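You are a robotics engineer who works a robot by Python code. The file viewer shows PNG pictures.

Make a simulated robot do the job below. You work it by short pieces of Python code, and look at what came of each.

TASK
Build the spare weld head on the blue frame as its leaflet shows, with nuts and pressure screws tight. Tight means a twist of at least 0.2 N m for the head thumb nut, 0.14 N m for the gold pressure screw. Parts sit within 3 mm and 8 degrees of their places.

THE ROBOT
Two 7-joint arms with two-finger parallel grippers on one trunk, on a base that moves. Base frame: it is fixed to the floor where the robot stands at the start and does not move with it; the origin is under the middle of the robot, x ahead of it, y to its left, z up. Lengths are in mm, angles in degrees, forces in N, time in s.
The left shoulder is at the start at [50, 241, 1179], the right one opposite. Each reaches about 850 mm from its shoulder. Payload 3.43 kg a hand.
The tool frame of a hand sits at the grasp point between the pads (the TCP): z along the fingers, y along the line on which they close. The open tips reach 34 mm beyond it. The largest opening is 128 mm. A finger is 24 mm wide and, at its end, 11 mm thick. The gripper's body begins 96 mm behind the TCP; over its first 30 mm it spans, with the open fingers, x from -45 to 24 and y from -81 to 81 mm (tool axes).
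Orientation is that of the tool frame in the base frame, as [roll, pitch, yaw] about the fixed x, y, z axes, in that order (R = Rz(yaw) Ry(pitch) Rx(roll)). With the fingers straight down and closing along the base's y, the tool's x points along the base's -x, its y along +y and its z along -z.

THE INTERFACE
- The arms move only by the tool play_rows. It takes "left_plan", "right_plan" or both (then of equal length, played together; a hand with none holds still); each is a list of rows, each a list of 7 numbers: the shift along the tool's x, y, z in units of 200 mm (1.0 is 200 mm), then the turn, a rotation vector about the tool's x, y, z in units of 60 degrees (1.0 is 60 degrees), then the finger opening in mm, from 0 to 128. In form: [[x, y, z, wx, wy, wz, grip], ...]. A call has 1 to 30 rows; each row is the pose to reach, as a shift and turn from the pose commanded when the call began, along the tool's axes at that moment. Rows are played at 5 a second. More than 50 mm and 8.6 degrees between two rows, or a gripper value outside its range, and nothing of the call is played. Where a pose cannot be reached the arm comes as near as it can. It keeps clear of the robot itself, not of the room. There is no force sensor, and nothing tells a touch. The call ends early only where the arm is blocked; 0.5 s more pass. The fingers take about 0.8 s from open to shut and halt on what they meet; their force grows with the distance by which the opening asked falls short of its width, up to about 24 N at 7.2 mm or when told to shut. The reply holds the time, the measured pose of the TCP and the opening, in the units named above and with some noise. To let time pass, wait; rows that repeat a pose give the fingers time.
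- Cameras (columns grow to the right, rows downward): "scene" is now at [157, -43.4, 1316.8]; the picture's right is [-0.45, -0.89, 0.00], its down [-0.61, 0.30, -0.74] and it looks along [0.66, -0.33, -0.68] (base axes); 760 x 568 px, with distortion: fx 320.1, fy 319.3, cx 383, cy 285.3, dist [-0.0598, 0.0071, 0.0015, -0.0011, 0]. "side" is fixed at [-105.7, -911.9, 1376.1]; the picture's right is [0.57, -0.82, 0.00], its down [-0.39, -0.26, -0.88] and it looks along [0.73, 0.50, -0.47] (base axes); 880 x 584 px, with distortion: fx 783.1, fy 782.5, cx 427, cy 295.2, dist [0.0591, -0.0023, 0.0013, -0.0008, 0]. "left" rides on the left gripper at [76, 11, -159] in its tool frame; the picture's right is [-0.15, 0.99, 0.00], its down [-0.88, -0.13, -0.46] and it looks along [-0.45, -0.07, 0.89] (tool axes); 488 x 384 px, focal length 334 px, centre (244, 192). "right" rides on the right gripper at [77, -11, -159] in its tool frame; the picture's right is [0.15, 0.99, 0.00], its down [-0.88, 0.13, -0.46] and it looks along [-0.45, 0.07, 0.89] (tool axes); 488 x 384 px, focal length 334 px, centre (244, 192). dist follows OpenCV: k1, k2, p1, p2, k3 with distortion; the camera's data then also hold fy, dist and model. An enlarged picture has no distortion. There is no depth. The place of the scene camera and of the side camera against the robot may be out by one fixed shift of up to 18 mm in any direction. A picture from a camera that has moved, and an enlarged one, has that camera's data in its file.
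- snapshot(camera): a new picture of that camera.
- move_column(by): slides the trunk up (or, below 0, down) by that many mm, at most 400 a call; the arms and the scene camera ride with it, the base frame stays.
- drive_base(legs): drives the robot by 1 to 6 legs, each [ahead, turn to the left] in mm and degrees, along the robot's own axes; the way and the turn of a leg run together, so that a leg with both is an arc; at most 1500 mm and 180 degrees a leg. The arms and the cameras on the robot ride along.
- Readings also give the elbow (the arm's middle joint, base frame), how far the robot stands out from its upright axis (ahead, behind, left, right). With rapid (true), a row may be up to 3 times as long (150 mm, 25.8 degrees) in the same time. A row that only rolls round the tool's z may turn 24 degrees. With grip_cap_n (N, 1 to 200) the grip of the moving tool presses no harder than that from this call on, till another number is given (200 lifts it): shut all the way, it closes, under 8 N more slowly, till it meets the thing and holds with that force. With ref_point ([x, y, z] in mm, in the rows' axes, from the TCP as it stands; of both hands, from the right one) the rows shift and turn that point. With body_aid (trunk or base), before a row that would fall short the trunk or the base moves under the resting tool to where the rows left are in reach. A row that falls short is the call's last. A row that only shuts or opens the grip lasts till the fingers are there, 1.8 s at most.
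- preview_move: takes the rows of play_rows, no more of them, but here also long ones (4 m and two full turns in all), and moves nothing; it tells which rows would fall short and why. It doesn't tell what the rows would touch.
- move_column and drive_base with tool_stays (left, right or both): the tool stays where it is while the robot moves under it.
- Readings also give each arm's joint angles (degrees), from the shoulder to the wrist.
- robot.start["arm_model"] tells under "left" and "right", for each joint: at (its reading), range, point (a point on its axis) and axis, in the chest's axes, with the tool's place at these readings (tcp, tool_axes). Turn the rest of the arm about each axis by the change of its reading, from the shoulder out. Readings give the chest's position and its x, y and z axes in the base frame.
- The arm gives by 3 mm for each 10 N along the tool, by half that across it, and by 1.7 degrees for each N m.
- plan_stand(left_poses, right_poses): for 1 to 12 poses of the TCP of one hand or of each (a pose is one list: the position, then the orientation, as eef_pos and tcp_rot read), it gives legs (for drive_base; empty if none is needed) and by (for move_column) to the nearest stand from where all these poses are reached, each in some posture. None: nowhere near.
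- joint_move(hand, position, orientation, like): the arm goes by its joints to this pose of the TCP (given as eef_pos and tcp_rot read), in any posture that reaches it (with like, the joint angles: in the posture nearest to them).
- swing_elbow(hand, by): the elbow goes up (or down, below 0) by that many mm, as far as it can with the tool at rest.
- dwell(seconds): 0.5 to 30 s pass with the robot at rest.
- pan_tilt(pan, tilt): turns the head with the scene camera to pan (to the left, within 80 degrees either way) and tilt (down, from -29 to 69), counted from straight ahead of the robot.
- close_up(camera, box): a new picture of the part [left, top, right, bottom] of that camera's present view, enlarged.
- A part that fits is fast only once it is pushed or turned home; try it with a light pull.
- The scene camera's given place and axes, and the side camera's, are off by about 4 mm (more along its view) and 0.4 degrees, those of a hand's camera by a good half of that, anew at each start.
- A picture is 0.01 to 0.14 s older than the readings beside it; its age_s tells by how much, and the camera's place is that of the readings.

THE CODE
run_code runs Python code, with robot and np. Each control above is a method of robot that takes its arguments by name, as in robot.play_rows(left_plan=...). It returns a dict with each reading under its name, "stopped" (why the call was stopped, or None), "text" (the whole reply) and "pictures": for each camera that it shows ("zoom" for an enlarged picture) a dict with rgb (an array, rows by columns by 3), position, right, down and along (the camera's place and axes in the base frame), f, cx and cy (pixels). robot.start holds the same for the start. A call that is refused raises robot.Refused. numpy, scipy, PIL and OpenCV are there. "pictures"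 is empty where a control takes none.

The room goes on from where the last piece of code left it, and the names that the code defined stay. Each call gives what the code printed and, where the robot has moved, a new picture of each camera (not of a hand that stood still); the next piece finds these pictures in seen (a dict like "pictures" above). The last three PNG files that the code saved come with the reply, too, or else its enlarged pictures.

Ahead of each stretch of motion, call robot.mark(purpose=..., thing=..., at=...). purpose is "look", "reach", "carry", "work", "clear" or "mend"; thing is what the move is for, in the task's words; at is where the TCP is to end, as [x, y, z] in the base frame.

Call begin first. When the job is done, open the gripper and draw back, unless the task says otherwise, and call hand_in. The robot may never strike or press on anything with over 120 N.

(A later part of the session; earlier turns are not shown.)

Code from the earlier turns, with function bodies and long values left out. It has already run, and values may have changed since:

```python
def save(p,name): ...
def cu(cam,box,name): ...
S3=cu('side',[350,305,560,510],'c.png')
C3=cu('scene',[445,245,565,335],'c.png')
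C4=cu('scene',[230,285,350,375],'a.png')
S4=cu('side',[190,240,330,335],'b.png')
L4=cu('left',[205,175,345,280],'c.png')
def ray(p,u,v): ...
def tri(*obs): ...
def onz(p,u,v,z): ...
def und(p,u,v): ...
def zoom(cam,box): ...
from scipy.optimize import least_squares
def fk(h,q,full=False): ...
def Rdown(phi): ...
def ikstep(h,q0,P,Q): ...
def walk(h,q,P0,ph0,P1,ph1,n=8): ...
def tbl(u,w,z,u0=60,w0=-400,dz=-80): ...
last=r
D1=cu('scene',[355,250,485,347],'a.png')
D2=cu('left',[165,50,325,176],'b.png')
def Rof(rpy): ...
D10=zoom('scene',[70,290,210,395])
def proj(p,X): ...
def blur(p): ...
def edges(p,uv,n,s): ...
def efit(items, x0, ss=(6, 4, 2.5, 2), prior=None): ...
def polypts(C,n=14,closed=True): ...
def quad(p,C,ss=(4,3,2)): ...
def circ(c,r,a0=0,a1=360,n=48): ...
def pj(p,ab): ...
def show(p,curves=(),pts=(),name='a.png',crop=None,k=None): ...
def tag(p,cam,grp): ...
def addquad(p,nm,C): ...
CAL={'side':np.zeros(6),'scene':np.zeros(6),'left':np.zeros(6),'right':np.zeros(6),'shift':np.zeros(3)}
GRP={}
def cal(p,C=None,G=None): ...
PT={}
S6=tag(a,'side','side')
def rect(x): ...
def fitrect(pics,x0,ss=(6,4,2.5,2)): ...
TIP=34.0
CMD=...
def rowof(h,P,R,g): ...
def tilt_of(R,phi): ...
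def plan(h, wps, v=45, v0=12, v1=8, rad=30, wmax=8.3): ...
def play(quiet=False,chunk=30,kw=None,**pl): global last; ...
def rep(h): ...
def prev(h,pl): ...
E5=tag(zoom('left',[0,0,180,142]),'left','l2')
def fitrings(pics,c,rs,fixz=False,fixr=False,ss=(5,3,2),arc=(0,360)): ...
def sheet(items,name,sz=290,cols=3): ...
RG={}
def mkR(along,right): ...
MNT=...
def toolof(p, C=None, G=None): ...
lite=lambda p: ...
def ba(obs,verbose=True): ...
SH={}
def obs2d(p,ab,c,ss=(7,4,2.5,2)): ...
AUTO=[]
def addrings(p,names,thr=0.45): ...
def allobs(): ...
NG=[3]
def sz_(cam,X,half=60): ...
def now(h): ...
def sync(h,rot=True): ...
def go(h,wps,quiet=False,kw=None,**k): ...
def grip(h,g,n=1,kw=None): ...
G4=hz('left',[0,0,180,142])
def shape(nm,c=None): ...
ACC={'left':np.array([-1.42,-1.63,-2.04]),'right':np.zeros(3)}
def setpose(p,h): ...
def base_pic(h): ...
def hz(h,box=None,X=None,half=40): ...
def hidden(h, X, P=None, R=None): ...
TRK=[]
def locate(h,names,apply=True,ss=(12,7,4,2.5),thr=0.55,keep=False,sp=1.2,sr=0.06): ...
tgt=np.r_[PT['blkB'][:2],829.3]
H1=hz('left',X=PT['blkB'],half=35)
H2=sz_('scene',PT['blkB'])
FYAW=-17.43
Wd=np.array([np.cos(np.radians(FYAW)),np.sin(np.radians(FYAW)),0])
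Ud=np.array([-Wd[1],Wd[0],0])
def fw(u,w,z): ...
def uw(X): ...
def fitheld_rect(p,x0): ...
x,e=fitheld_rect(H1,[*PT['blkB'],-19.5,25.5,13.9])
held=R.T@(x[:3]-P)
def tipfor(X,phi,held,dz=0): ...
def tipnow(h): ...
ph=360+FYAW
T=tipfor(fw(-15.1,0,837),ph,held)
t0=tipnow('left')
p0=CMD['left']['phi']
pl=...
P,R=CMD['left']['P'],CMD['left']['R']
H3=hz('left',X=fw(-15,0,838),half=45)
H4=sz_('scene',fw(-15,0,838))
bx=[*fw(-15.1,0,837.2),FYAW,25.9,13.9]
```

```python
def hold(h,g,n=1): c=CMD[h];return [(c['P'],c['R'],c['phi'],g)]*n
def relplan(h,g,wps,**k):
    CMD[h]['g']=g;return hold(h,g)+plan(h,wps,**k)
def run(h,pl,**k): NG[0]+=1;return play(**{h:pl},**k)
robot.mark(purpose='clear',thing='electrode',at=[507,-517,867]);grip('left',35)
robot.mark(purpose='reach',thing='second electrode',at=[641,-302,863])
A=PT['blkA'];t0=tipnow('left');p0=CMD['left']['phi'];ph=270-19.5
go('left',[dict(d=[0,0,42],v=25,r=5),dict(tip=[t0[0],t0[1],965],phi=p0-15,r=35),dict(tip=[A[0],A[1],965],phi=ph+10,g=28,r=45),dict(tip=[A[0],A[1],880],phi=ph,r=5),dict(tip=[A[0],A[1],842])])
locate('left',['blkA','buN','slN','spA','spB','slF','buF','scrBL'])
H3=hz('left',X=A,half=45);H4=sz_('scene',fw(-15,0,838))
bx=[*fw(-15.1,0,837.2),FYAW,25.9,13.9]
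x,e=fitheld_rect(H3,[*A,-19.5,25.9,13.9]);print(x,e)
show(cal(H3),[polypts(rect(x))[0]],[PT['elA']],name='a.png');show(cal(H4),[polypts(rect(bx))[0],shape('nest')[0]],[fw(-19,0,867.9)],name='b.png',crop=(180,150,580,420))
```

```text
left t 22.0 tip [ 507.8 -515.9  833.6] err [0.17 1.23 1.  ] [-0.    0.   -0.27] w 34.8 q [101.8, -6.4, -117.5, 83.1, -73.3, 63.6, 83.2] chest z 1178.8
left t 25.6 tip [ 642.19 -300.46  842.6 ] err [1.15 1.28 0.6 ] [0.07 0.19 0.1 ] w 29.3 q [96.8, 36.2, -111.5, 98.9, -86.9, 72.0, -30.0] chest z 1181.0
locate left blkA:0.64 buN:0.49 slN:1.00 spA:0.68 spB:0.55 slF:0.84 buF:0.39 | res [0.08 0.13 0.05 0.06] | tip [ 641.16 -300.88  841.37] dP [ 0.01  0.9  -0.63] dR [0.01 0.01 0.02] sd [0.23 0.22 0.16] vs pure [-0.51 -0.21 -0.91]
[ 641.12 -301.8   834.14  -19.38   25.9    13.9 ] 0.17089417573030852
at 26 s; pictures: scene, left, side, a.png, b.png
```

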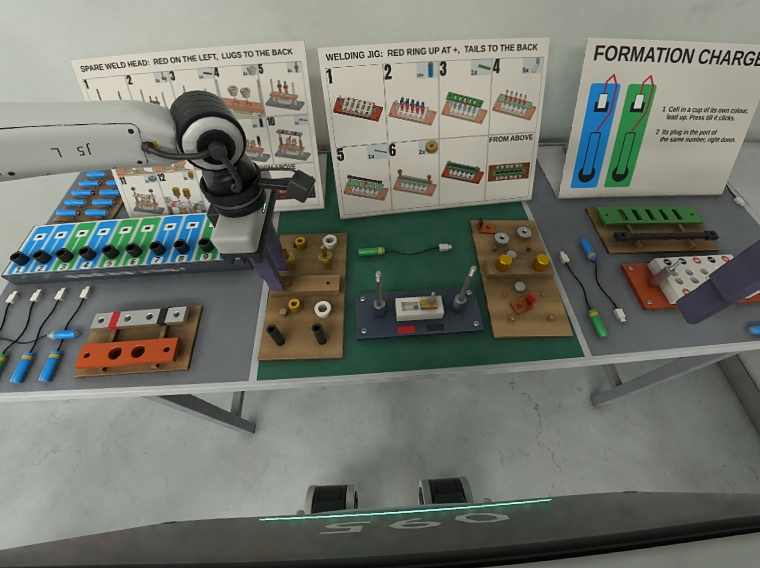

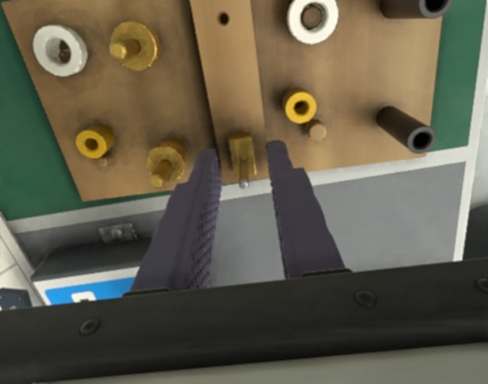

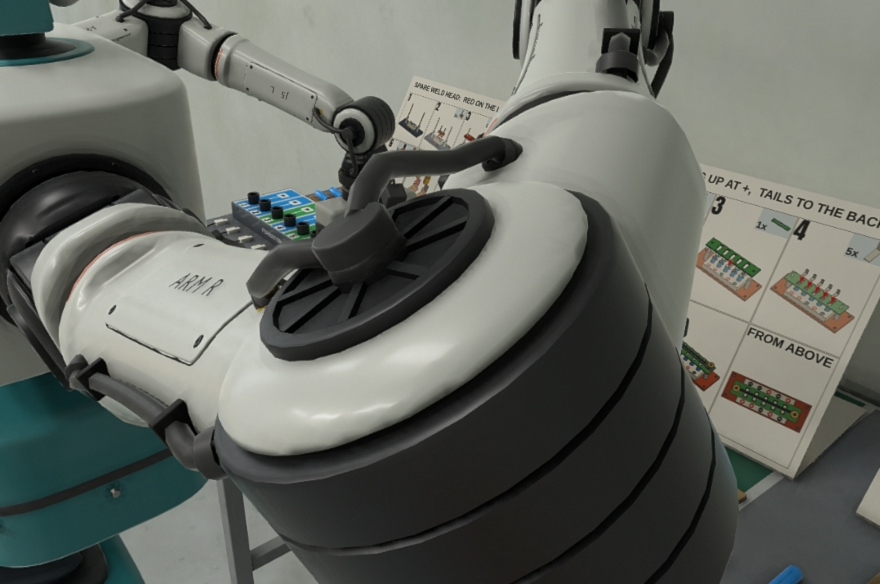

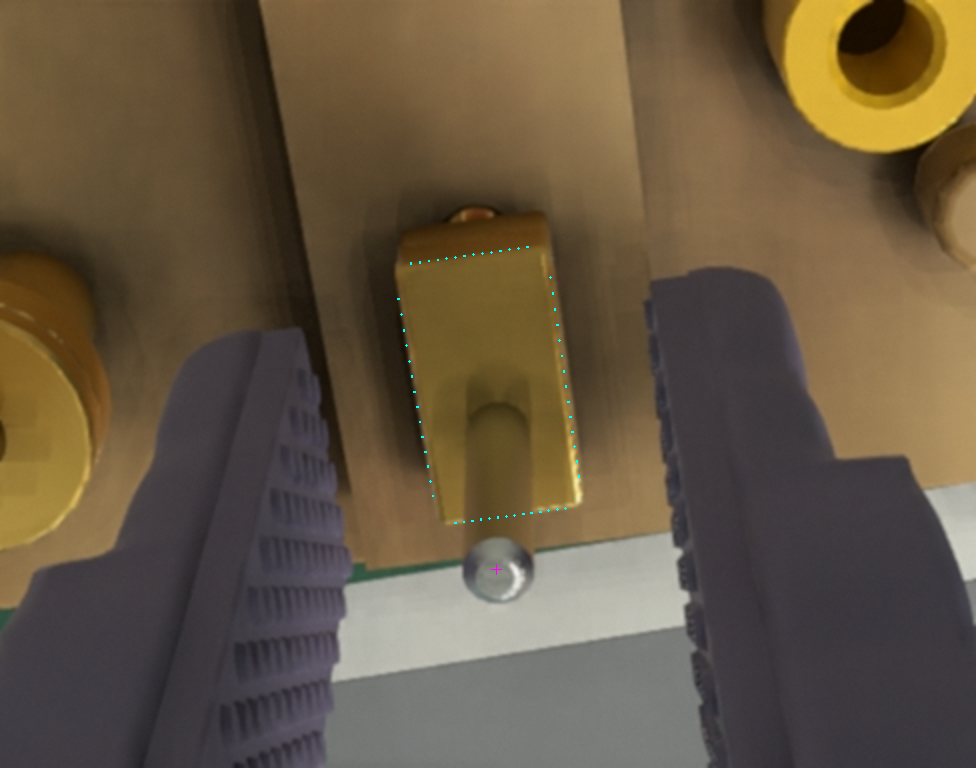

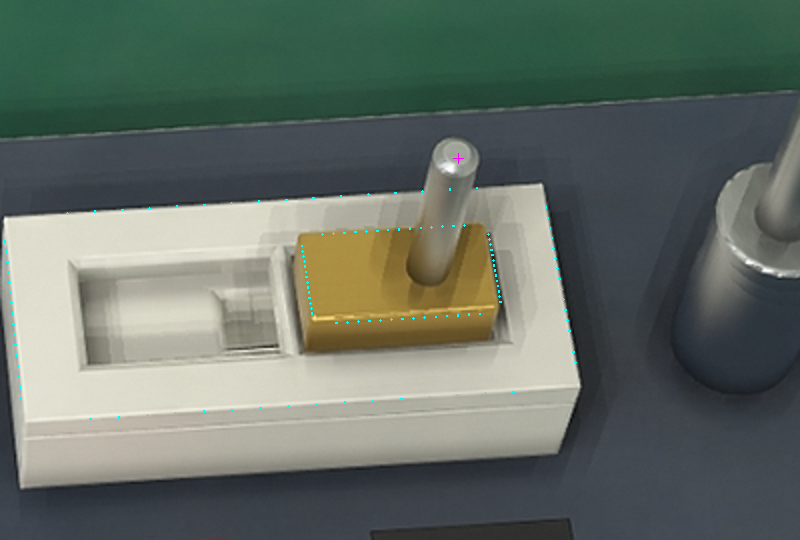

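```python
go('left',[dict(tip=[A[0],A[1],829.2],g=24)],v=8,v0=8,v1=5,quiet=True)
grip('left',6)
locate('left',['buN','slN','spA','spB','slF','buF'],apply=False,thr=0.5)
H1=hz('left',X=A,half=35);P,R=toolof(H1);x,e=fitheld_rect(H1,[*A,-19.5,25.9,13.7]);held=R.T@(x[:3]-P);print(x,e,held);held[1]=0
assert 11<last['left_gripper_width']<15
robot.mark(purpose='carry',thing='second electrode',at=[516,-488,866])
ph=270+FYAW;T=tipfor(fw(15.1,0,837),ph,held);t0=tipnow('left')
go('left',[dict(d=[0,0,34],v=14,r=5),dict(tip=[t0[0],t0[1],985],r=45),dict(tip=[T[0],T[1],985],phi=ph,r=45),dict(tip=[T[0],T[1],858])])
FRM=['nest','red','blk','scrFL','scrFR','scrBL','scrBR']
locate('left',FRM)
H3=hz('left',X=fw(15,0,845),half=45);H4=sz_('scene',fw(15,0,845))
P,R=CMD['left']['P'],CMD['left']['R'];bx=[*(P+R@held),FYAW,25.9,13.9];print(uw(bx[:3]))
show(cal(H3),[polypts(rect(bx))[0],shape('nest')[0]],name='a.png');show(cal(H4),[polypts(rect(bx))[0],shape('nest')[0]],name='b.png',crop=(180,150,580,420))
```

```text
left t 27.3 tip [ 641.09 -302.46  829.8 ] err [ 0.05 -0.72  0.6 ] [0.07 0.19 0.  ] w 13.1 q [95.4, 35.6, -112.0, 98.2, -88.0, 70.9, -29.8] chest z 1181.0
locate left buN:0.46 slN:1.00 spA:0.76 slF:0.97 buF:0.51 | res [0.12 0.07 0.05 0.07] | tip [ 641.43 -302.41  829.21] dP [ 0.27 -0.63  0.01] dR [ 0.01 -0.01  0.04] sd [0.22 0.22 0.12] vs pure [-0.24 -0.85 -0.9 ]
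[ 641.33 -301.88  834.14  -18.4    25.9    13.7 ] 0.22841436981295044 [-0.47  0.27 29.07]
left t 30.5 tip [ 516.6  -487.79  857.6 ] err [ 0.88  0.91 -0.4 ] [-0.32 -0.01 -0.17] w 13.0 q [99.7, 2.0, -109.9, 90.0, -79.7, 70.5, -4.7] chest z 1178.5
locate left nest:0.62 red:1.00 blk:1.00 | res [2.77 0.09 0.11] | tip [ 515.96 -489.2   856.61] dP [ 0.23 -0.68 -1.39] dR [-0.03 -0.01  0.02] sd [0.26 0.3  0.67] vs pure [-0.28 -0.89 -2.31]
[ 14.52   0.42 861.53]
at 31 s; pictures: scene, left, side, a.png, b.png
```

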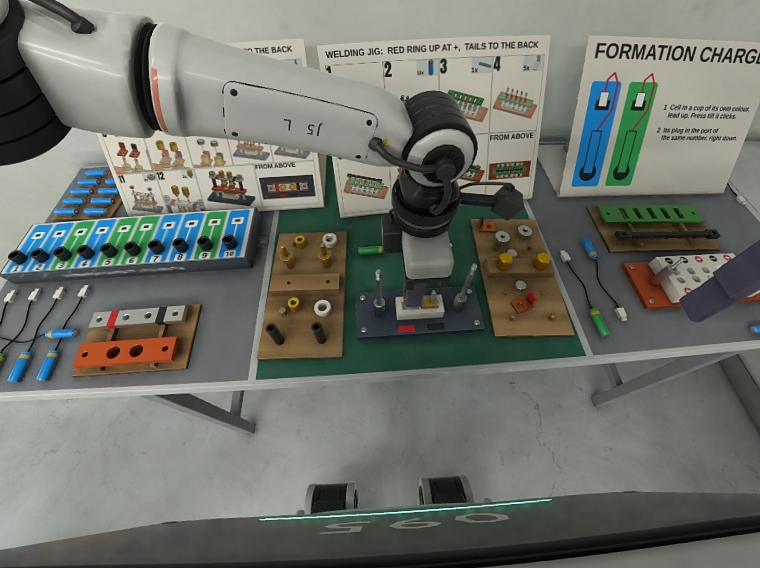

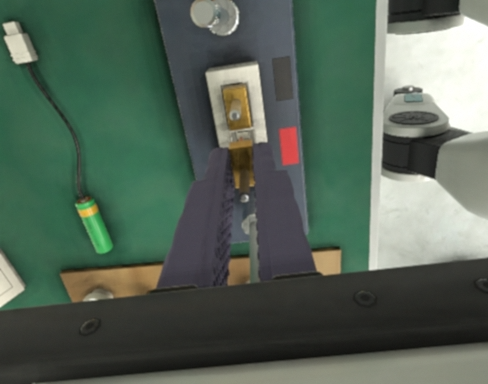

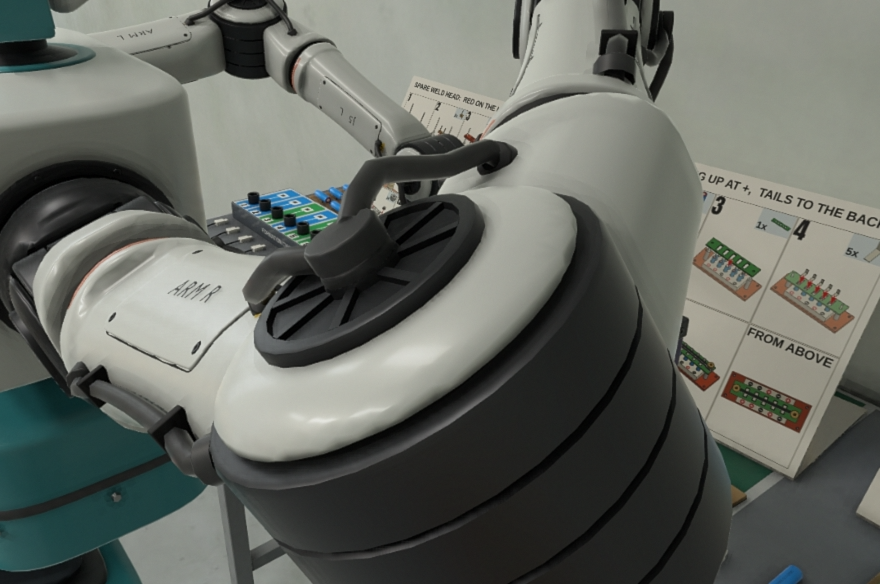

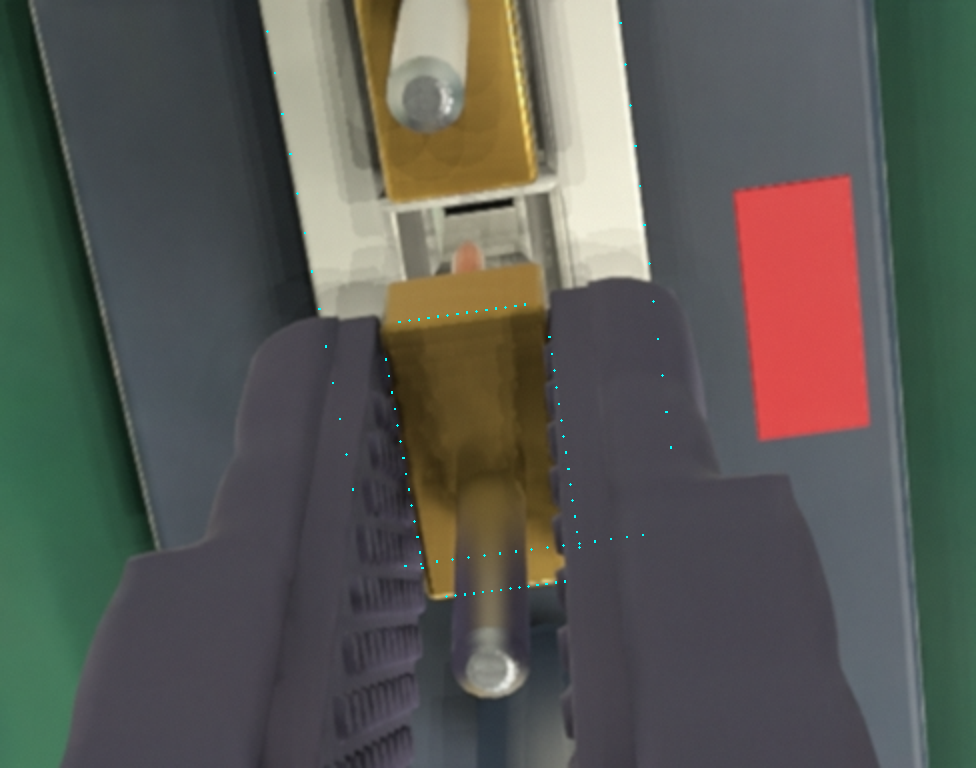

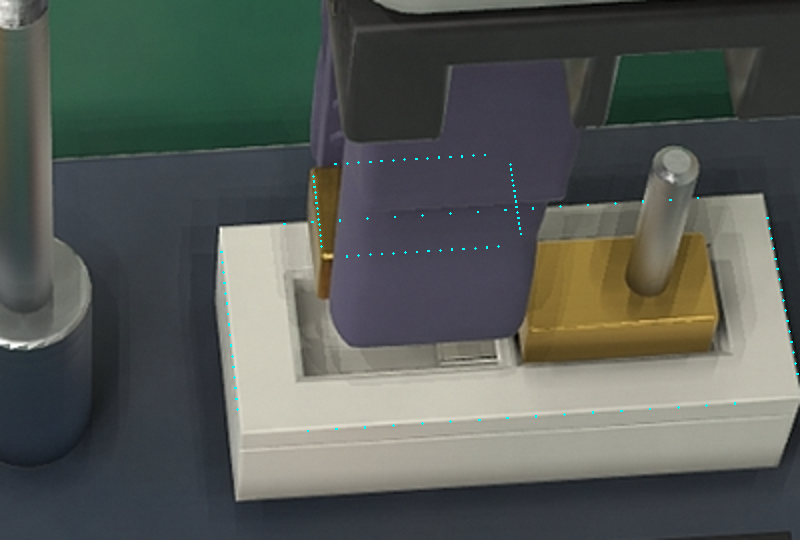

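```python
go('left',[dict(tip=[T[0],T[1],848],v=8,r=3),dict(tip=[T[0],T[1],832.4],v=5)],v0=8,v1=3)
locate('left',['red','blk','scrFL','scrFR','scrBL','scrBR'],apply=False)
H3=hz('left',X=fw(15,0,838),half=45);H4=sz_('scene',fw(15,0,838))
bx=[*fw(15.1,0,837.2),FYAW,25.9,13.9]
show(cal(H3),[polypts(rect(bx))[0],shape('nest')[0]],[fw(19,0,867.9)],name='a.png');show(cal(H4),[polypts(rect(bx))[0],shape('nest')[0]],[fw(19,0,867.9)],name='b.png',crop=(180,150,580,420))
# the red bar, from the stored pictures
BAR0=[cal(C4),cal(D10),cal(L4)]
rb=tri((BAR0[0],137,348),(BAR0[1],94,344),(BAR0[2],369,173));print(rb,PT['redR'])
for nm,o in dict(FL=[(82,403),(24,406),(402,138)],FR=[(619,329),(559,364),(91,98)],BR=[(611,236),(588,248),(84,168)],BL=[(99,304),(72,290),(388,205)]).items():
    print(nm,tri(*[(p,*uv) for p,uv in zip(BAR0,o)]))
```

```text
left t 31.9 tip [ 516.55 -489.77  835.5 ] err [ 0.88 -1.09  3.1 ] [-0.29  0.09 -0.17] w 13.0 q [97.5, 1.4, -111.6, 89.1, -81.7, 68.7, -4.5] chest z 1178.5
locate left red:1.00 blk:0.98 | res [0.07 0.07] | tip [ 516.03 -489.02  833.19] dP [ 0.31 -0.51  0.79] dR [ 0.   -0.    0.01] sd [0.24 0.29 0.63] vs pure [ 0.03 -1.4  -1.52]
(array([625.65,  25.9 , 823.48]), [0.2, 0.1, 0.2]) [ 588.68 -100.97  823.66]
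FL (array([610.16,  43.72, 823.36]), [1.3, 1.4, 2.5])
FR (array([ 564.32, -109.38,  823.78]), [0.9, 1.2, 2.0])
BR (array([ 602.42, -119.36,  823.9 ]), [0.7, 0.3, 0.8])
BL (array([647.08,  33.95, 824.46]), [0.6, 0.4, 0.9])
at 32 s; pictures: scene, left, side, a.png, b.png
```

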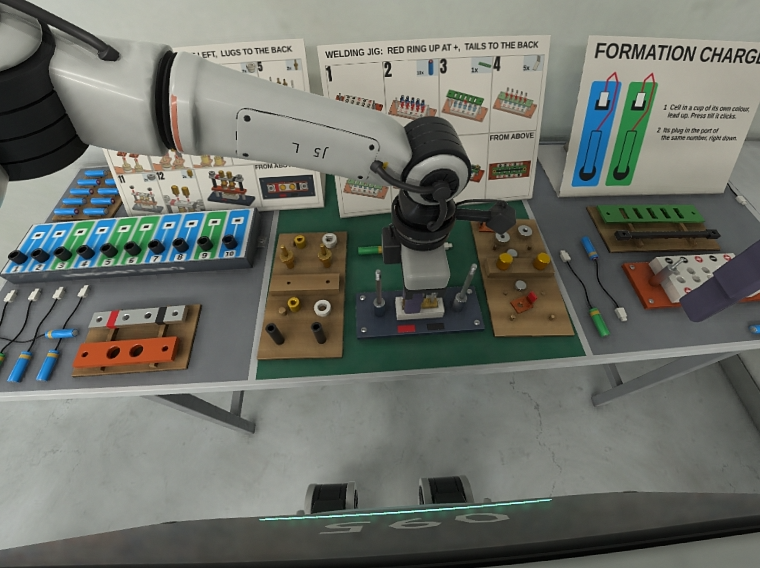

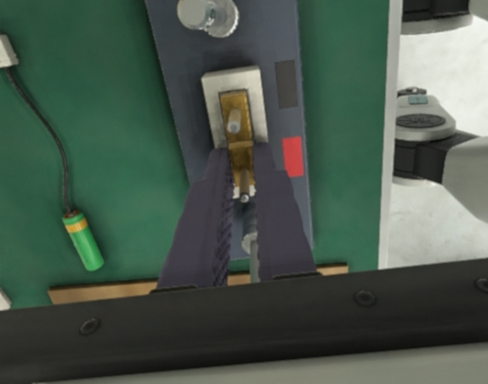

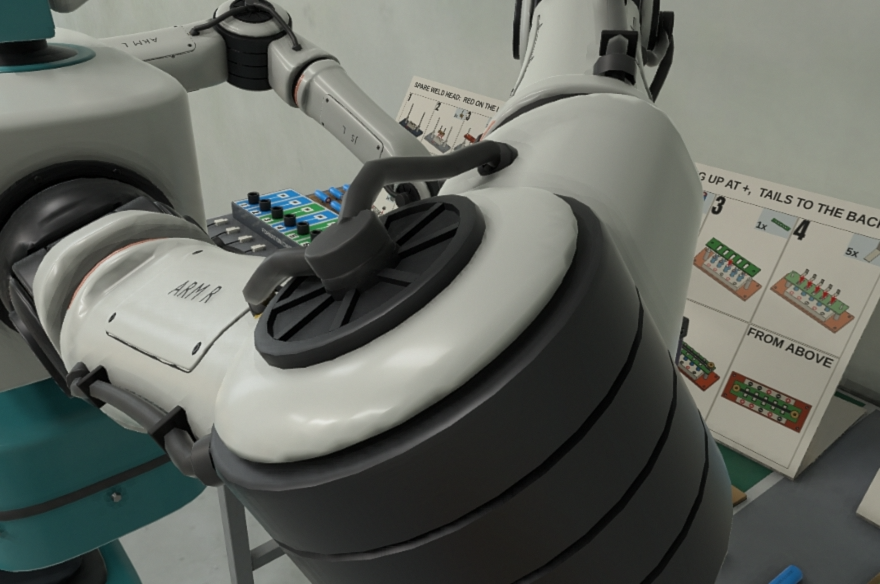

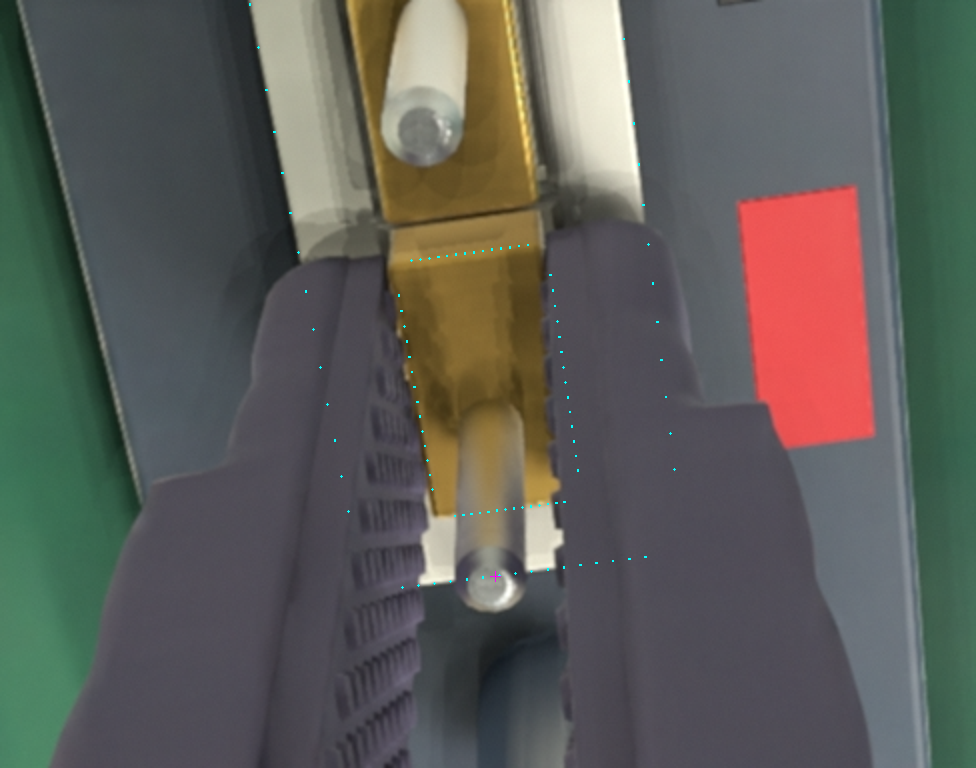

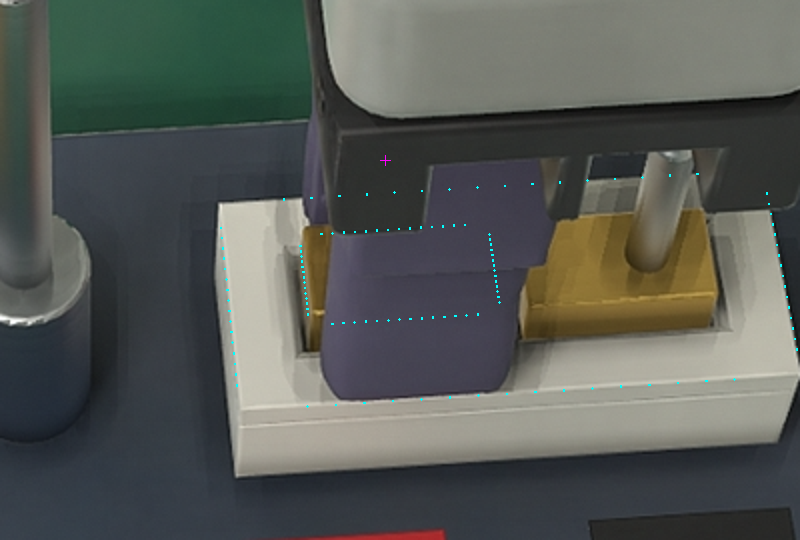

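```python
PT['redL']=rb[0];cS4=cal(S4)
dU=(PT['redL']-PT['redR']);dU/=np.linalg.norm(dU);cR=(PT['redL']+PT['redR'])/2
its=[]
for nm,c0,rs,pics in [('redL',PT['redL'],[5.3],BAR0),('redR',PT['redR'],[5.3],BAR0+[cS4]),('redBigL',cR+dU*19,[11.5],BAR0),('redBigR',cR-dU*19,[11.5],BAR0+[cS4]),('topL',PT['topL'],[5.3],BAR0+[cS4])]:
    x,e=fitrings(pics,c0,rs);RG[nm]=x;print(nm,x,e)
    its+=[(p,x[:3],x[3]*1.7,[circ(x[:3],r)[0] for r in x[3:]]) for p in (pics[0],pics[1],pics[-1])]
sheet(its,'a.png',sz=230)
its=[]
for nm,c0,pics in [('shL',fw(66,0,845),[cal(p) for p in (S3,D1,E5,G4,C3)]),('shR',fw(-66,0,845),[cal(p) for p in (S6,D1,D2,C3)])]:
    x,e=fitrings(pics,c0,[9],ss=(8,5,3,2));RG[nm]=x;print(nm,uw(x[:3]),x[3:],e)
    its+=[(p,x[:3],x[3]*1.7,[circ(x[:3],r)[0] for r in x[3:]]) for p in pics[:3]]
sheet(its,'b.png',sz=230)
x,e=fitrect([BAR0[0],BAR0[1]],[*cR,-16.25,160,40]);print('red',x,e);RB=x
x,e=fitrect([BAR0[0],BAR0[1],cS4],[*((PT['topL']+PT['topR'])/2),-16.2,160,26]);print('top',x,e);TB=x
print('red bottom',tri((BAR0[0],619,347),(BAR0[1],576,372),(cS4,289,470)),'top bottom',tri((BAR0[0],611,191),(BAR0[1],633,180),(cS4,537,387)))
```

```text
redL [625.48  25.71 823.03   4.53] 0.206731729188077
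redR [ 588.51 -101.06  822.98    4.5 ] 0.20150645746878748
redBigL [612.33 -19.44 823.01  10.3 ] 0.13842141943450148
redBigR [601.6  -55.94 823.08  10.29] 0.20486335137490796
topL [684.04   7.67 823.46   4.58] 0.4385738021186213
shL [ 66.04   0.09 845.81] [8.97] 0.19098922369239474
shR [-66.21   0.17 845.56] [8.98] 0.15819053348064094
red [607.03 -37.73 824.02 -16.28 160.14  38.02] 0.05900749760285082
top [666.04 -55.76 824.01 -16.28 160.15  28.1 ] 0.1192144957089511
red bottom (array([ 566.49, -109.  ,  813.79]), [0.0, 0.1, 0.1]) top bottom (array([ 630.31, -128.61,  813.72]), [0.4, 0.6, 0.3])
at 32 s; pictures: a.png, b.png
```

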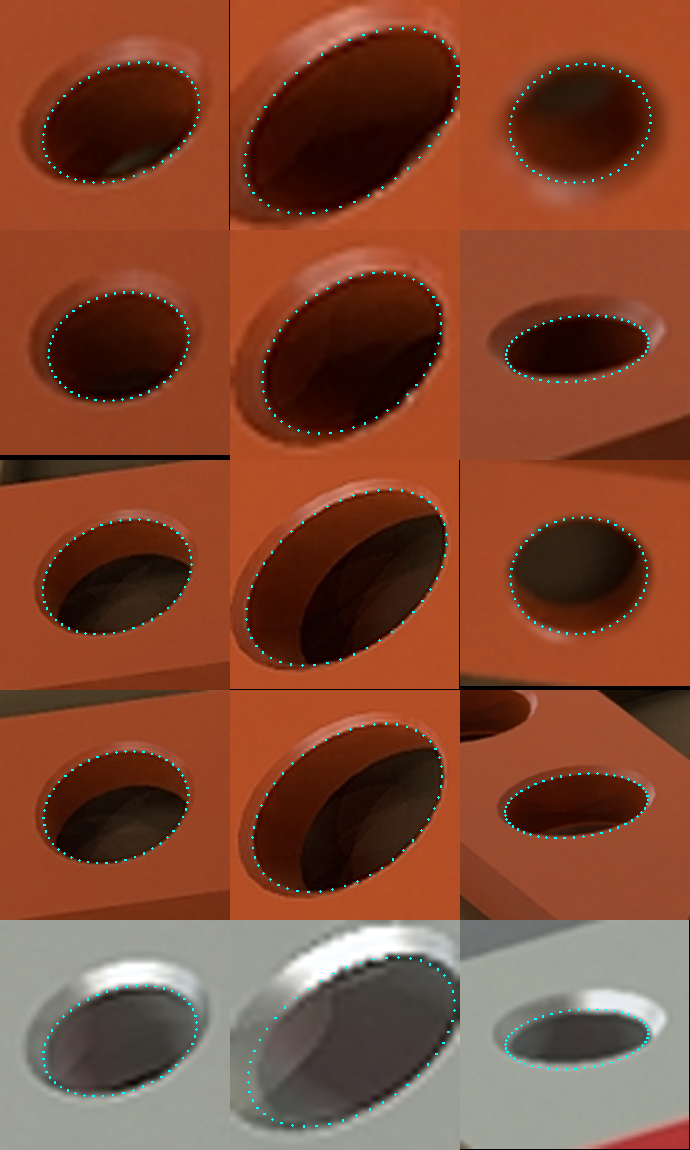

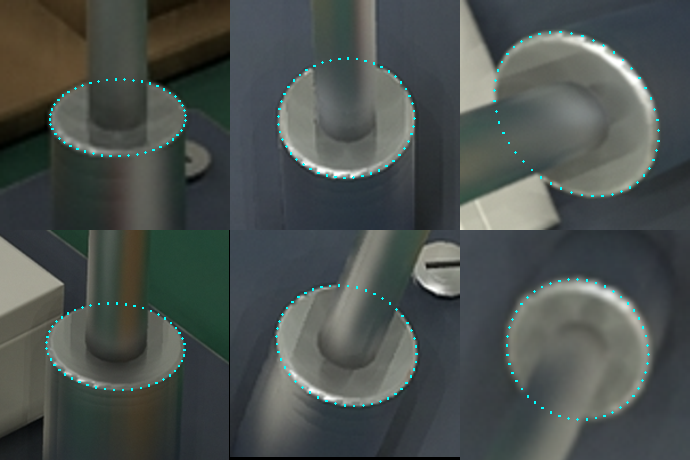

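```python
for nm,r_ in [('redL',4.5),('redR',4.5),('redBigL',10.3),('redBigR',10.3),('shL',8.97),('shR',8.97)]: PT[nm]=RG[nm][:3].copy();SH[nm]=[(r_,0)]
dT=np.array([-np.sin(np.radians(TB[3])),np.cos(np.radians(TB[3])),0])
for nm,u in [('topL',66),('topR',-66),('topML',19),('topMR',-19)]: PT[nm]=np.r_[TB[:2],823.2]+dT*u;SH[nm]=[(4.55,0)]
robot.mark(purpose='clear',thing='second electrode',at=[516,-488,867]);grip('left',24)
robot.mark(purpose='reach',thing='red bar',at=[607,-38,849])
t0=tipnow('left');ph=270+RB[3]
pl=plan('left',[dict(d=[0,0,42],v=25,r=5),dict(tip=[t0[0],t0[1],968],r=35),dict(tip=[RB[0],RB[1],955],phi=ph,g=52,r=60),dict(tip=[RB[0],RB[1],814.8])])
r=prev('left',pl);assert 'every row' in r['text']
run('left',pl)
locate('left',['redL','redR','redBigL','redBigR','topL','topR','topML','topMR'])
H3=hz('left',X=RB[:3],half=110)
show(cal(H3),[polypts(rect(RB))[0]]+[shape(n_)[0] for n_ in ('redL','redR','redBigL','redBigR','topR','topMR')],name='a.png')
```

```text
left t 32.6 tip [ 516.6  -489.59  835.4 ] err [ 0.88 -0.89  3.  ] [-0.32 -0.01 -0.17] w 24.1 q [97.5, 1.4, -111.6, 89.1, -81.7, 68.7, -4.5] chest z 1178.5
18 rows; every row is in reach
left t 36.6 tip [609.74 -37.88 818.  ] err [ 2.77 -0.17  3.2 ] [ 0.03  0.1  -0.22] w 52.2 q [101.5, 84.0, -119.7, 116.0, -97.0, 73.1, -55.4] chest z 1177.5
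locate left redL:0.40 redR:0.85 redBigL:0.92 redBigR:0.92 topR:0.40 topMR:0.27 | res [0.08 0.18 0.03] | tip [610.02 -37.27 817.35] dP [2.97 0.45 2.55] dR [ 0.01 -0.03 -0.04] sd [0.21 0.21 0.36] vs pure [ 2.69 -0.44  0.24]
at 37 s; pictures: scene, left, side, a.png
```

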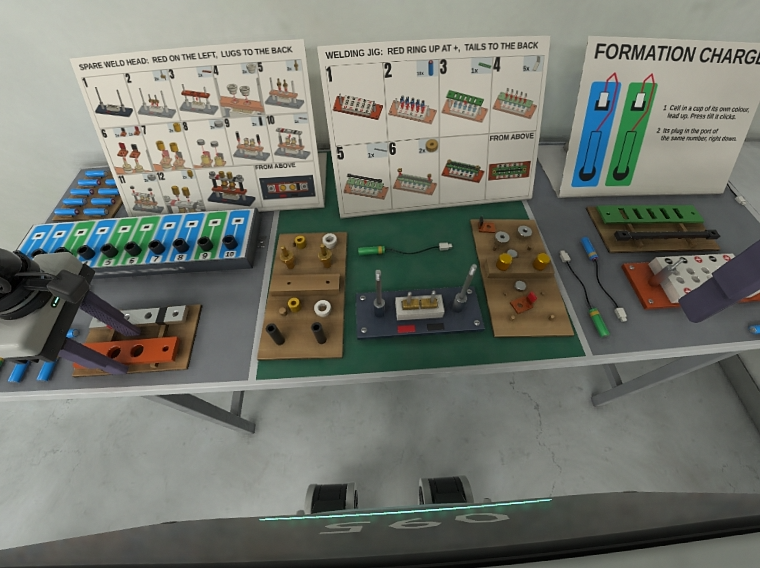

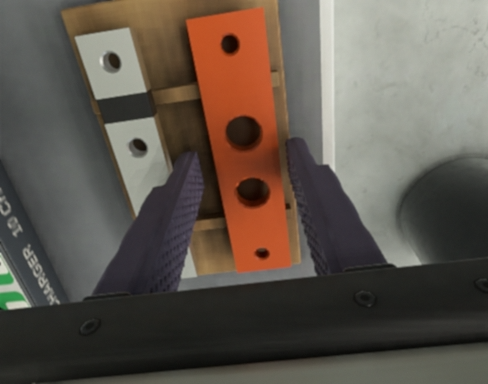

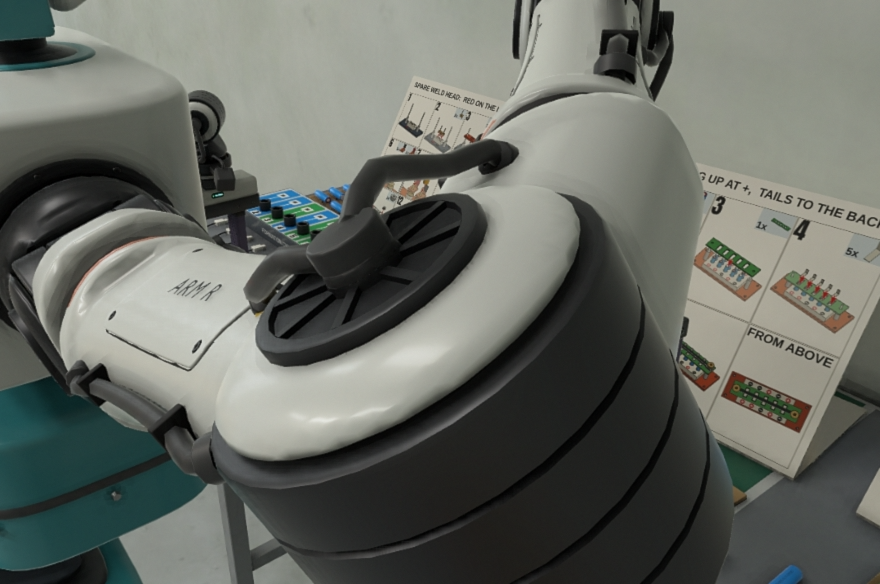

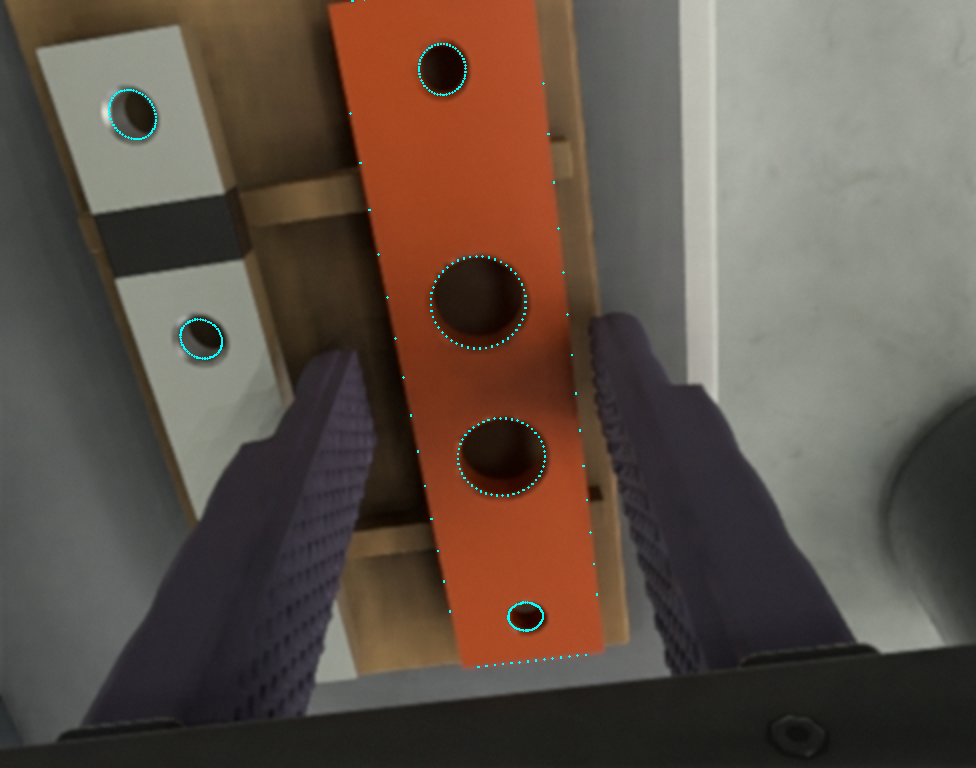

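```python
def rebase(h,off):
    off=np.array(off,float);CMD[h]['P']=CMD[h]['P']+off-ACC[h];ACC[h]=off
OFF_F=np.array([-0.2,-0.9,-0.8])
go('left',[dict(tip=[RB[0],RB[1],814.6],g=46)],quiet=True)
grip('left',29)
def fitbar(h,z_top,c0,yaw0,wid,holes,names=None):
    # bar in the hand: outline and holes, in the picture's own frame
    p=hz(h,X=np.r_[c0,z_top],half=125);q=cal(p)
    def crv(x):
        u=np.array([-np.sin(np.radians(x[3])),np.cos(np.radians(x[3])),0]);w=np.array([u[1],-u[0],0]);c=np.array(x[:3])
        ab=[polypts(rect([*c,x[3],160.1,wid]),n=30)]+[circ(c+u*a+[0,0,-1],r) for a,r in holes]
        A,B=np.concatenate([a for a,b in ab]),np.concatenate([b for a,b in ab])
        t=np.radians(x[4]);A=A+np.outer((A-c)@u*t,[0,0,1]);B=B+np.outer((B-c)@u*t,[0,0,1]);return A,B
    x0=np.r_[c0,z_top,yaw0,0];ok=~hidden(h,crv(x0)[0])
    x,e=efit([(q,lambda x:(proj(q,crv(x)[0][ok]),proj(q,crv(x)[1][ok])))],x0,(5,3,2,2),prior=lambda x:np.r_[(x[2]-z_top)*3,x[4]*3])
    return x,e,q,crv(x)[0][ok]
HR=[(66,4.5),(-66,4.5),(19,10.3),(-19,10.3)]
x,e,q,cv=fitbar('left',824,RB[:2],RB[3],38,HR);P,R=CMD['left']['P'],CMD['left']['R'];held=R.T@(x[:3]-P);dyaw=x[3]-(CMD['left']['phi']-270);print(x,e,held,dyaw)
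assert 35<last['left_gripper_width']<39
robot.mark(purpose='carry',thing='red bar',at=[511,-502,881])
rebase('left',OFF_F)
ph=270+FYAW;T=tipfor(fw(0,0,856),ph,held);t0=tipnow('left')
go('left',[dict(d=[0,0,30],v=16,r=10),dict(tip=[t0[0],t0[1],965],r=70),dict(tip=[T[0],T[1],965],phi=ph,r=18),dict(tip=[T[0],T[1],939])])
P,R=CMD['left']['P'],CMD['left']['R'];c0=P+R@held
x,e,q,cv=fitbar('left',c0[2],c0[:2],FYAW,38,HR);print(x,e,R.T@(x[:3]-P),x[3]-(CMD['left']['phi']-270))
H4=sz_('scene',fw(0,0,935),half=95)
show(q,[cv,shape('red')[0],shape('blk')[0],shape('nest')[0]],name='a.png');show(cal(H4),[cv],[PT['postL'],PT['postR']],name='b.png')
```

```text
left t 38.0 tip [605.24 -37.58 814.8 ] err [-1.73  0.13  0.2 ] [ 0.03  0.1  -0.22] w 37.7 q [101.0, 84.4, -119.8, 116.8, -97.6, 72.7, -54.9] chest z 1177.5
[607.02 -37.43 824.08 -16.14   0.18] 0.29026368574052275 [-0.28  0.09 24.52] 0.13934202149437525
left t 41.9 tip [ 511.72 -501.63  941.6 ] err [0.36 1.26 2.6 ] [-0.22 -0.04  0.03] w 37.7 q [106.2, 1.5, -102.3, 87.9, -73.1, 78.9, -6.0] chest z 1179.6
[ 511.49 -502.51  949.28  -17.25    0.11] 0.33294780160001625 [-0.28 -0.07 23.72] 0.17956820125109374
at 42 s; pictures: scene, left, side, a.png, b.png
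```

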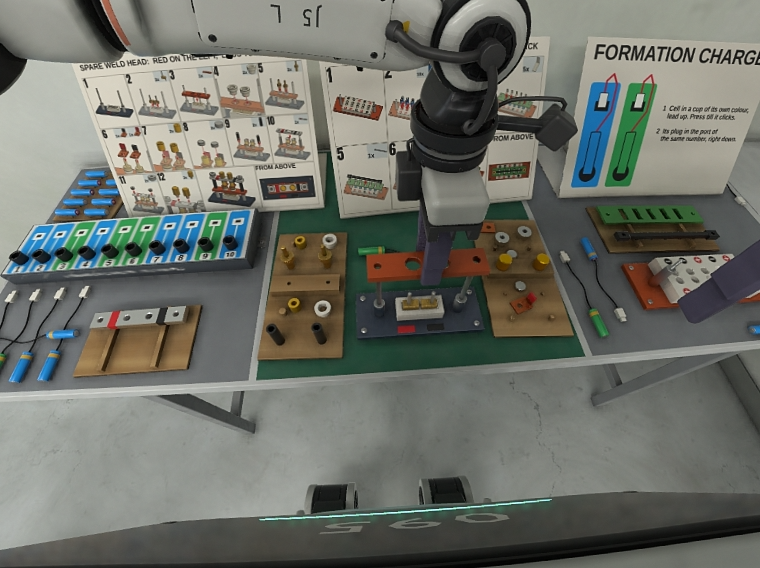

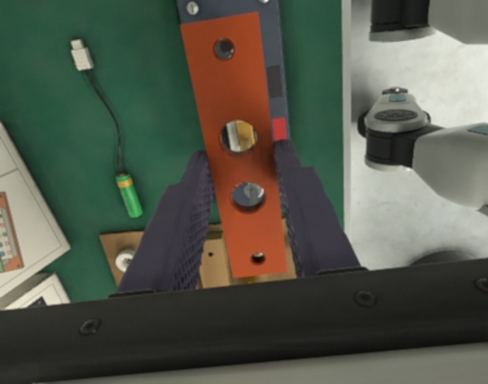

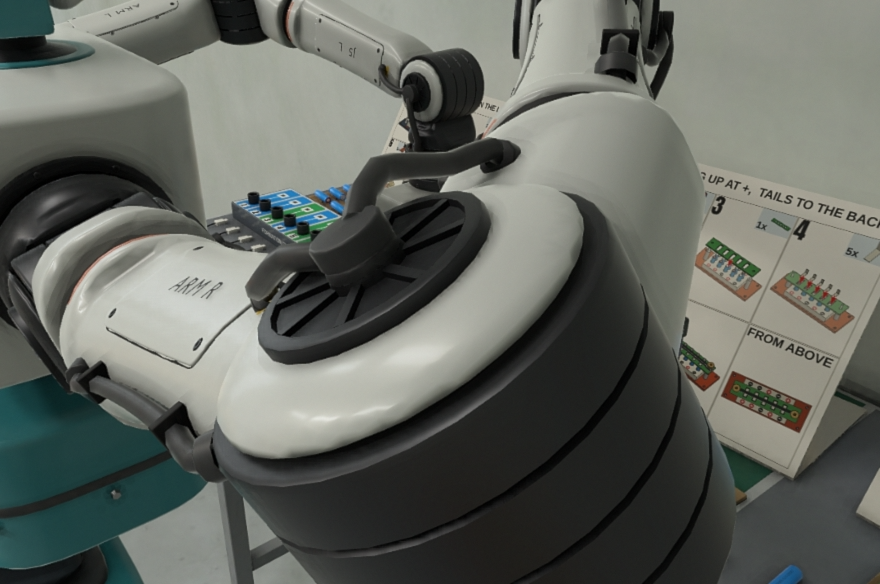

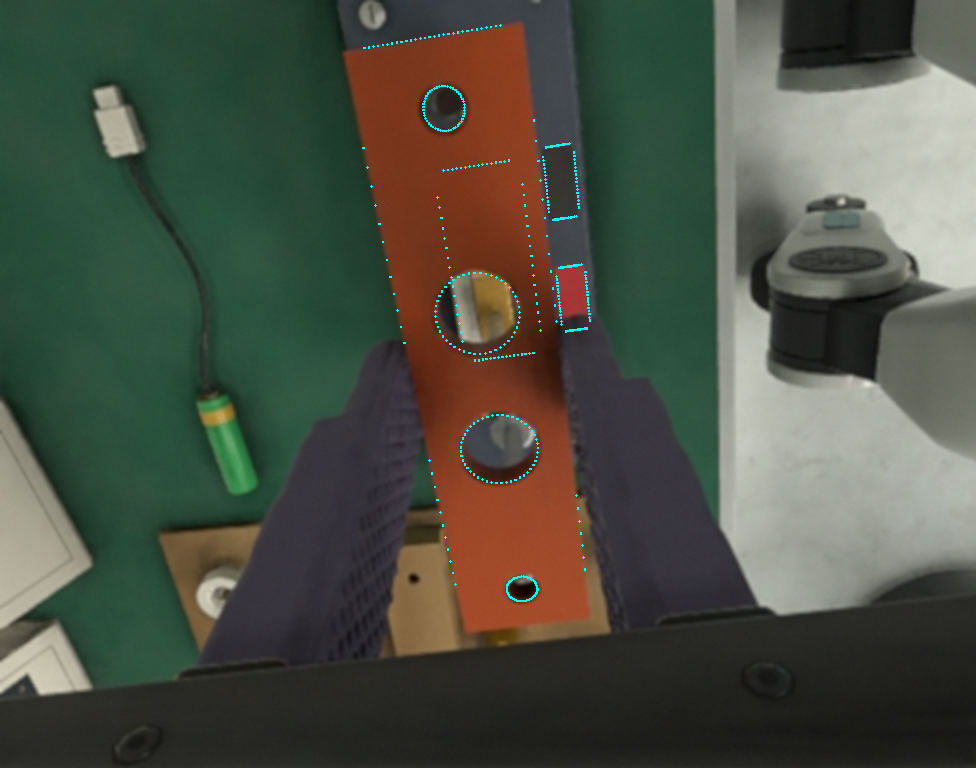

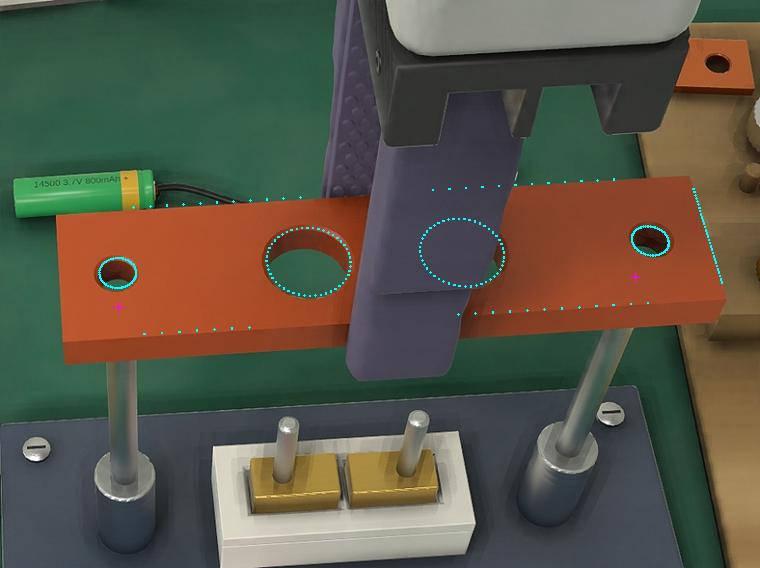

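```python
def sloc(X,names,half=110,cam='scene'):
    p=sz_(cam,X,half=half);gn=p['grp'];GRP.pop(gn,None);ob=[]
    for nm in names:
        m,g,x=obs2d(p,shape(nm),PT[nm],ss=(5,3,2))
        if g>0.7: ob.append((nm,m))
    def f(g):
        r=np.concatenate([(proj(cal(lite(p),G={gn:g}),PT[nm])-m)/0.4 for nm,m in ob])
        return np.r_[r/np.sqrt(np.sqrt(1+(r/2)**2)),g/np.array([.4,.4,.4,.03,.03,.03])]
    if ob:
        o=least_squares(f,np.zeros(6));GRP[gn]=o.x;print('sloc',[n_ for n_,m in ob],o.x,np.abs(o.fun[:-6]).max()*0.4)
    return p
locate('left',['blk','red','scrBR','scrFR','buF','buN'])
H4=sloc(fw(0,0,890),FRM+['shL','shR'],half=115);qs=cal(H4)
P,R=CMD['left']['P'],CMD['left']['R'];c0=P+R@[-0.28,-0.07,23.9]
pz=hz('left',X=c0,half=125);qz=cal(pz)
def crv(x,wid=38,holes=HR):
    u=np.array([-np.sin(np.radians(x[3])),np.cos(np.radians(x[3])),0]);c=np.array(x[:3])
    ab=[polypts(rect([*c,x[3],160.1,wid]),n=30)]+[circ(c+u*a+[0,0,-1],r) for a,r in holes]
    return np.concatenate([a for a,b in ab]),np.concatenate([b for a,b in ab])
x0=np.r_[c0,FYAW+0.18];ok=~hidden('left',crv(x0)[0])
x,e=efit([(qz,lambda x:(proj(qz,crv(x)[0][ok]),proj(qz,crv(x)[1][ok]))),(qs,lambda x:pj(qs,crv(x)))],x0,(4,3,2));print('hand only',uw(c0),'joint',uw(x[:3]),x[3]-FYAW,e)
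H5=hz('left',X=fw(-66,0,940),half=20)
show(cal(H5),[circ(fw(-66,0,933),3)[0],circ(fw(-66,0,932),4)[0],crv(x)[0]],name='a.png');show(qs,[crv(x)[0]],name='b.png')
```

```text
locate left blk:1.00 red:1.00 scrBR:1.00 buN:0.11 | res [0.06 0.1  0.03] | tip [ 510.89 -503.27  939.94] dP [-0.45 -0.51  0.94] dR [-0.01  0.    0.02] sd [0.33 0.33 0.34] vs pure [-0.65 -1.41  0.14]
sloc ['nest', 'red', 'blk', 'scrFL', 'scrFR', 'scrBL', 'scrBR', 'shL', 'shR'] [-0.07  0.01 -0.1   0.    0.01  0.  ] 0.1742100088122139
hand only [ -0.61  -0.11 950.04] joint [  0.06  -0.07 948.74] 0.3045337673611641 0.4293449129284812
at 42 s; pictures: a.png, b.png
```

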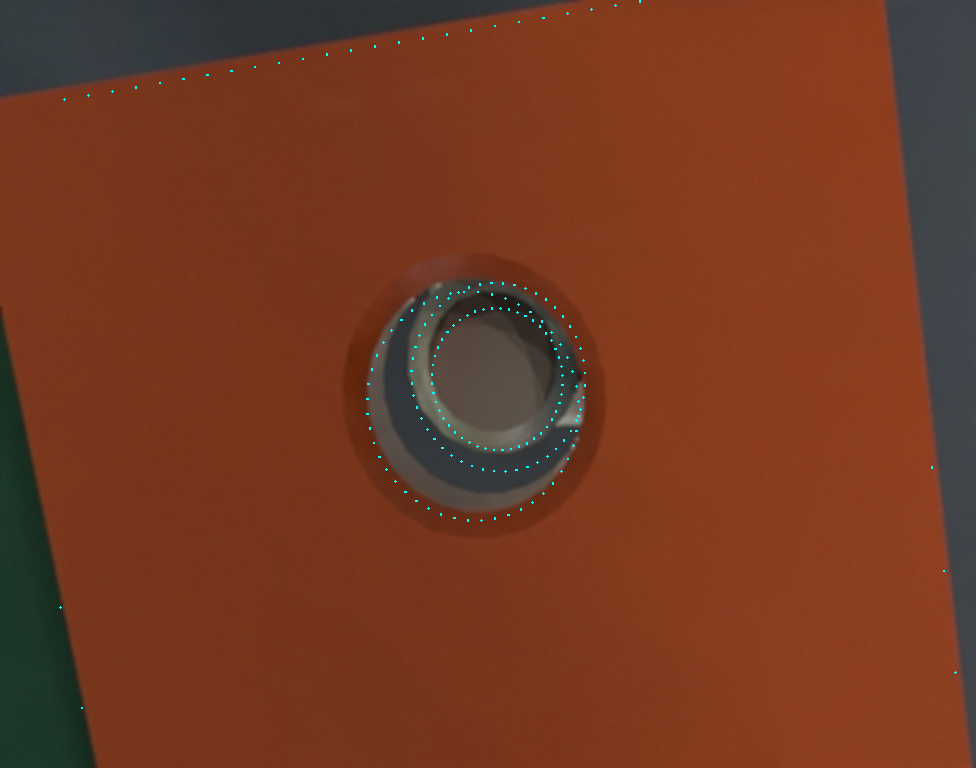

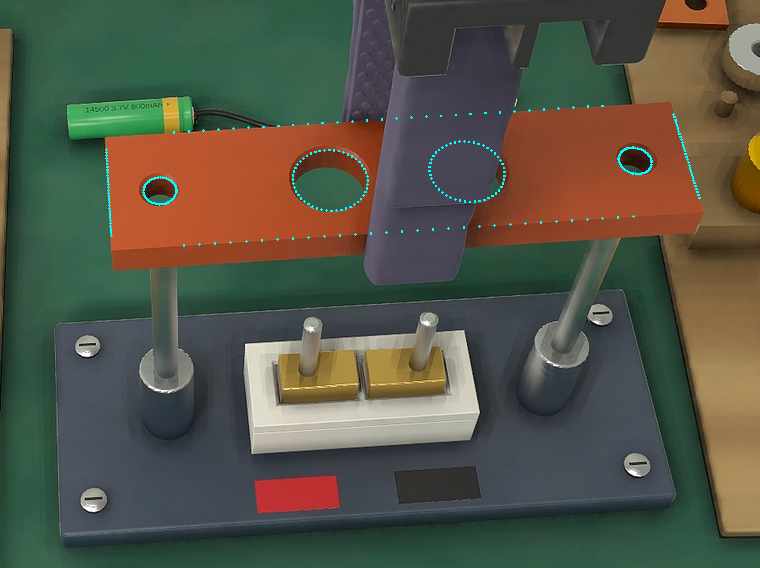

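```python
t0=tipnow('left')-Ud*0.2+Wd*0.07;ph=CMD['left']['phi']-0.2
go('left',[dict(tip=[t0[0],t0[1],920],phi=ph,v=4.5,r=2),dict(tip=[t0[0],t0[1],872],v=14,r=2),dict(tip=[t0[0],t0[1],847.6],v=9)],v0=4,v1=3)
H4=sloc(fw(0,0,850),FRM,half=115);qs=cal(H4)
x,e=efit([(qs,lambda x:pj(qs,crv(np.r_[fw(x[0],0,x[1]),FYAW])))],[0,857],(5,3,2));print(x,e)
show(qs,[crv(np.r_[fw(x[0],0,x[1]),FYAW])[0]],name='b.png')
```

```text
left t 44.4 tip [ 512.13 -502.53  848.9 ] err [1.4  1.08 1.3 ] [-0.23  0.28 -0.07] w 37.7 q [97.9, -0.9, -110.3, 86.5, -80.2, 70.2, -5.1] chest z 1179.8
sloc ['red', 'blk', 'scrFL', 'scrFR', 'scrBL'] [-0.06 -0.04 -0.14  0.    0.01  0.  ] 0.09364540095547912
[  0.13 857.08] 0.29702444692005636
at 44 s; pictures: scene, left, side, b.png
```

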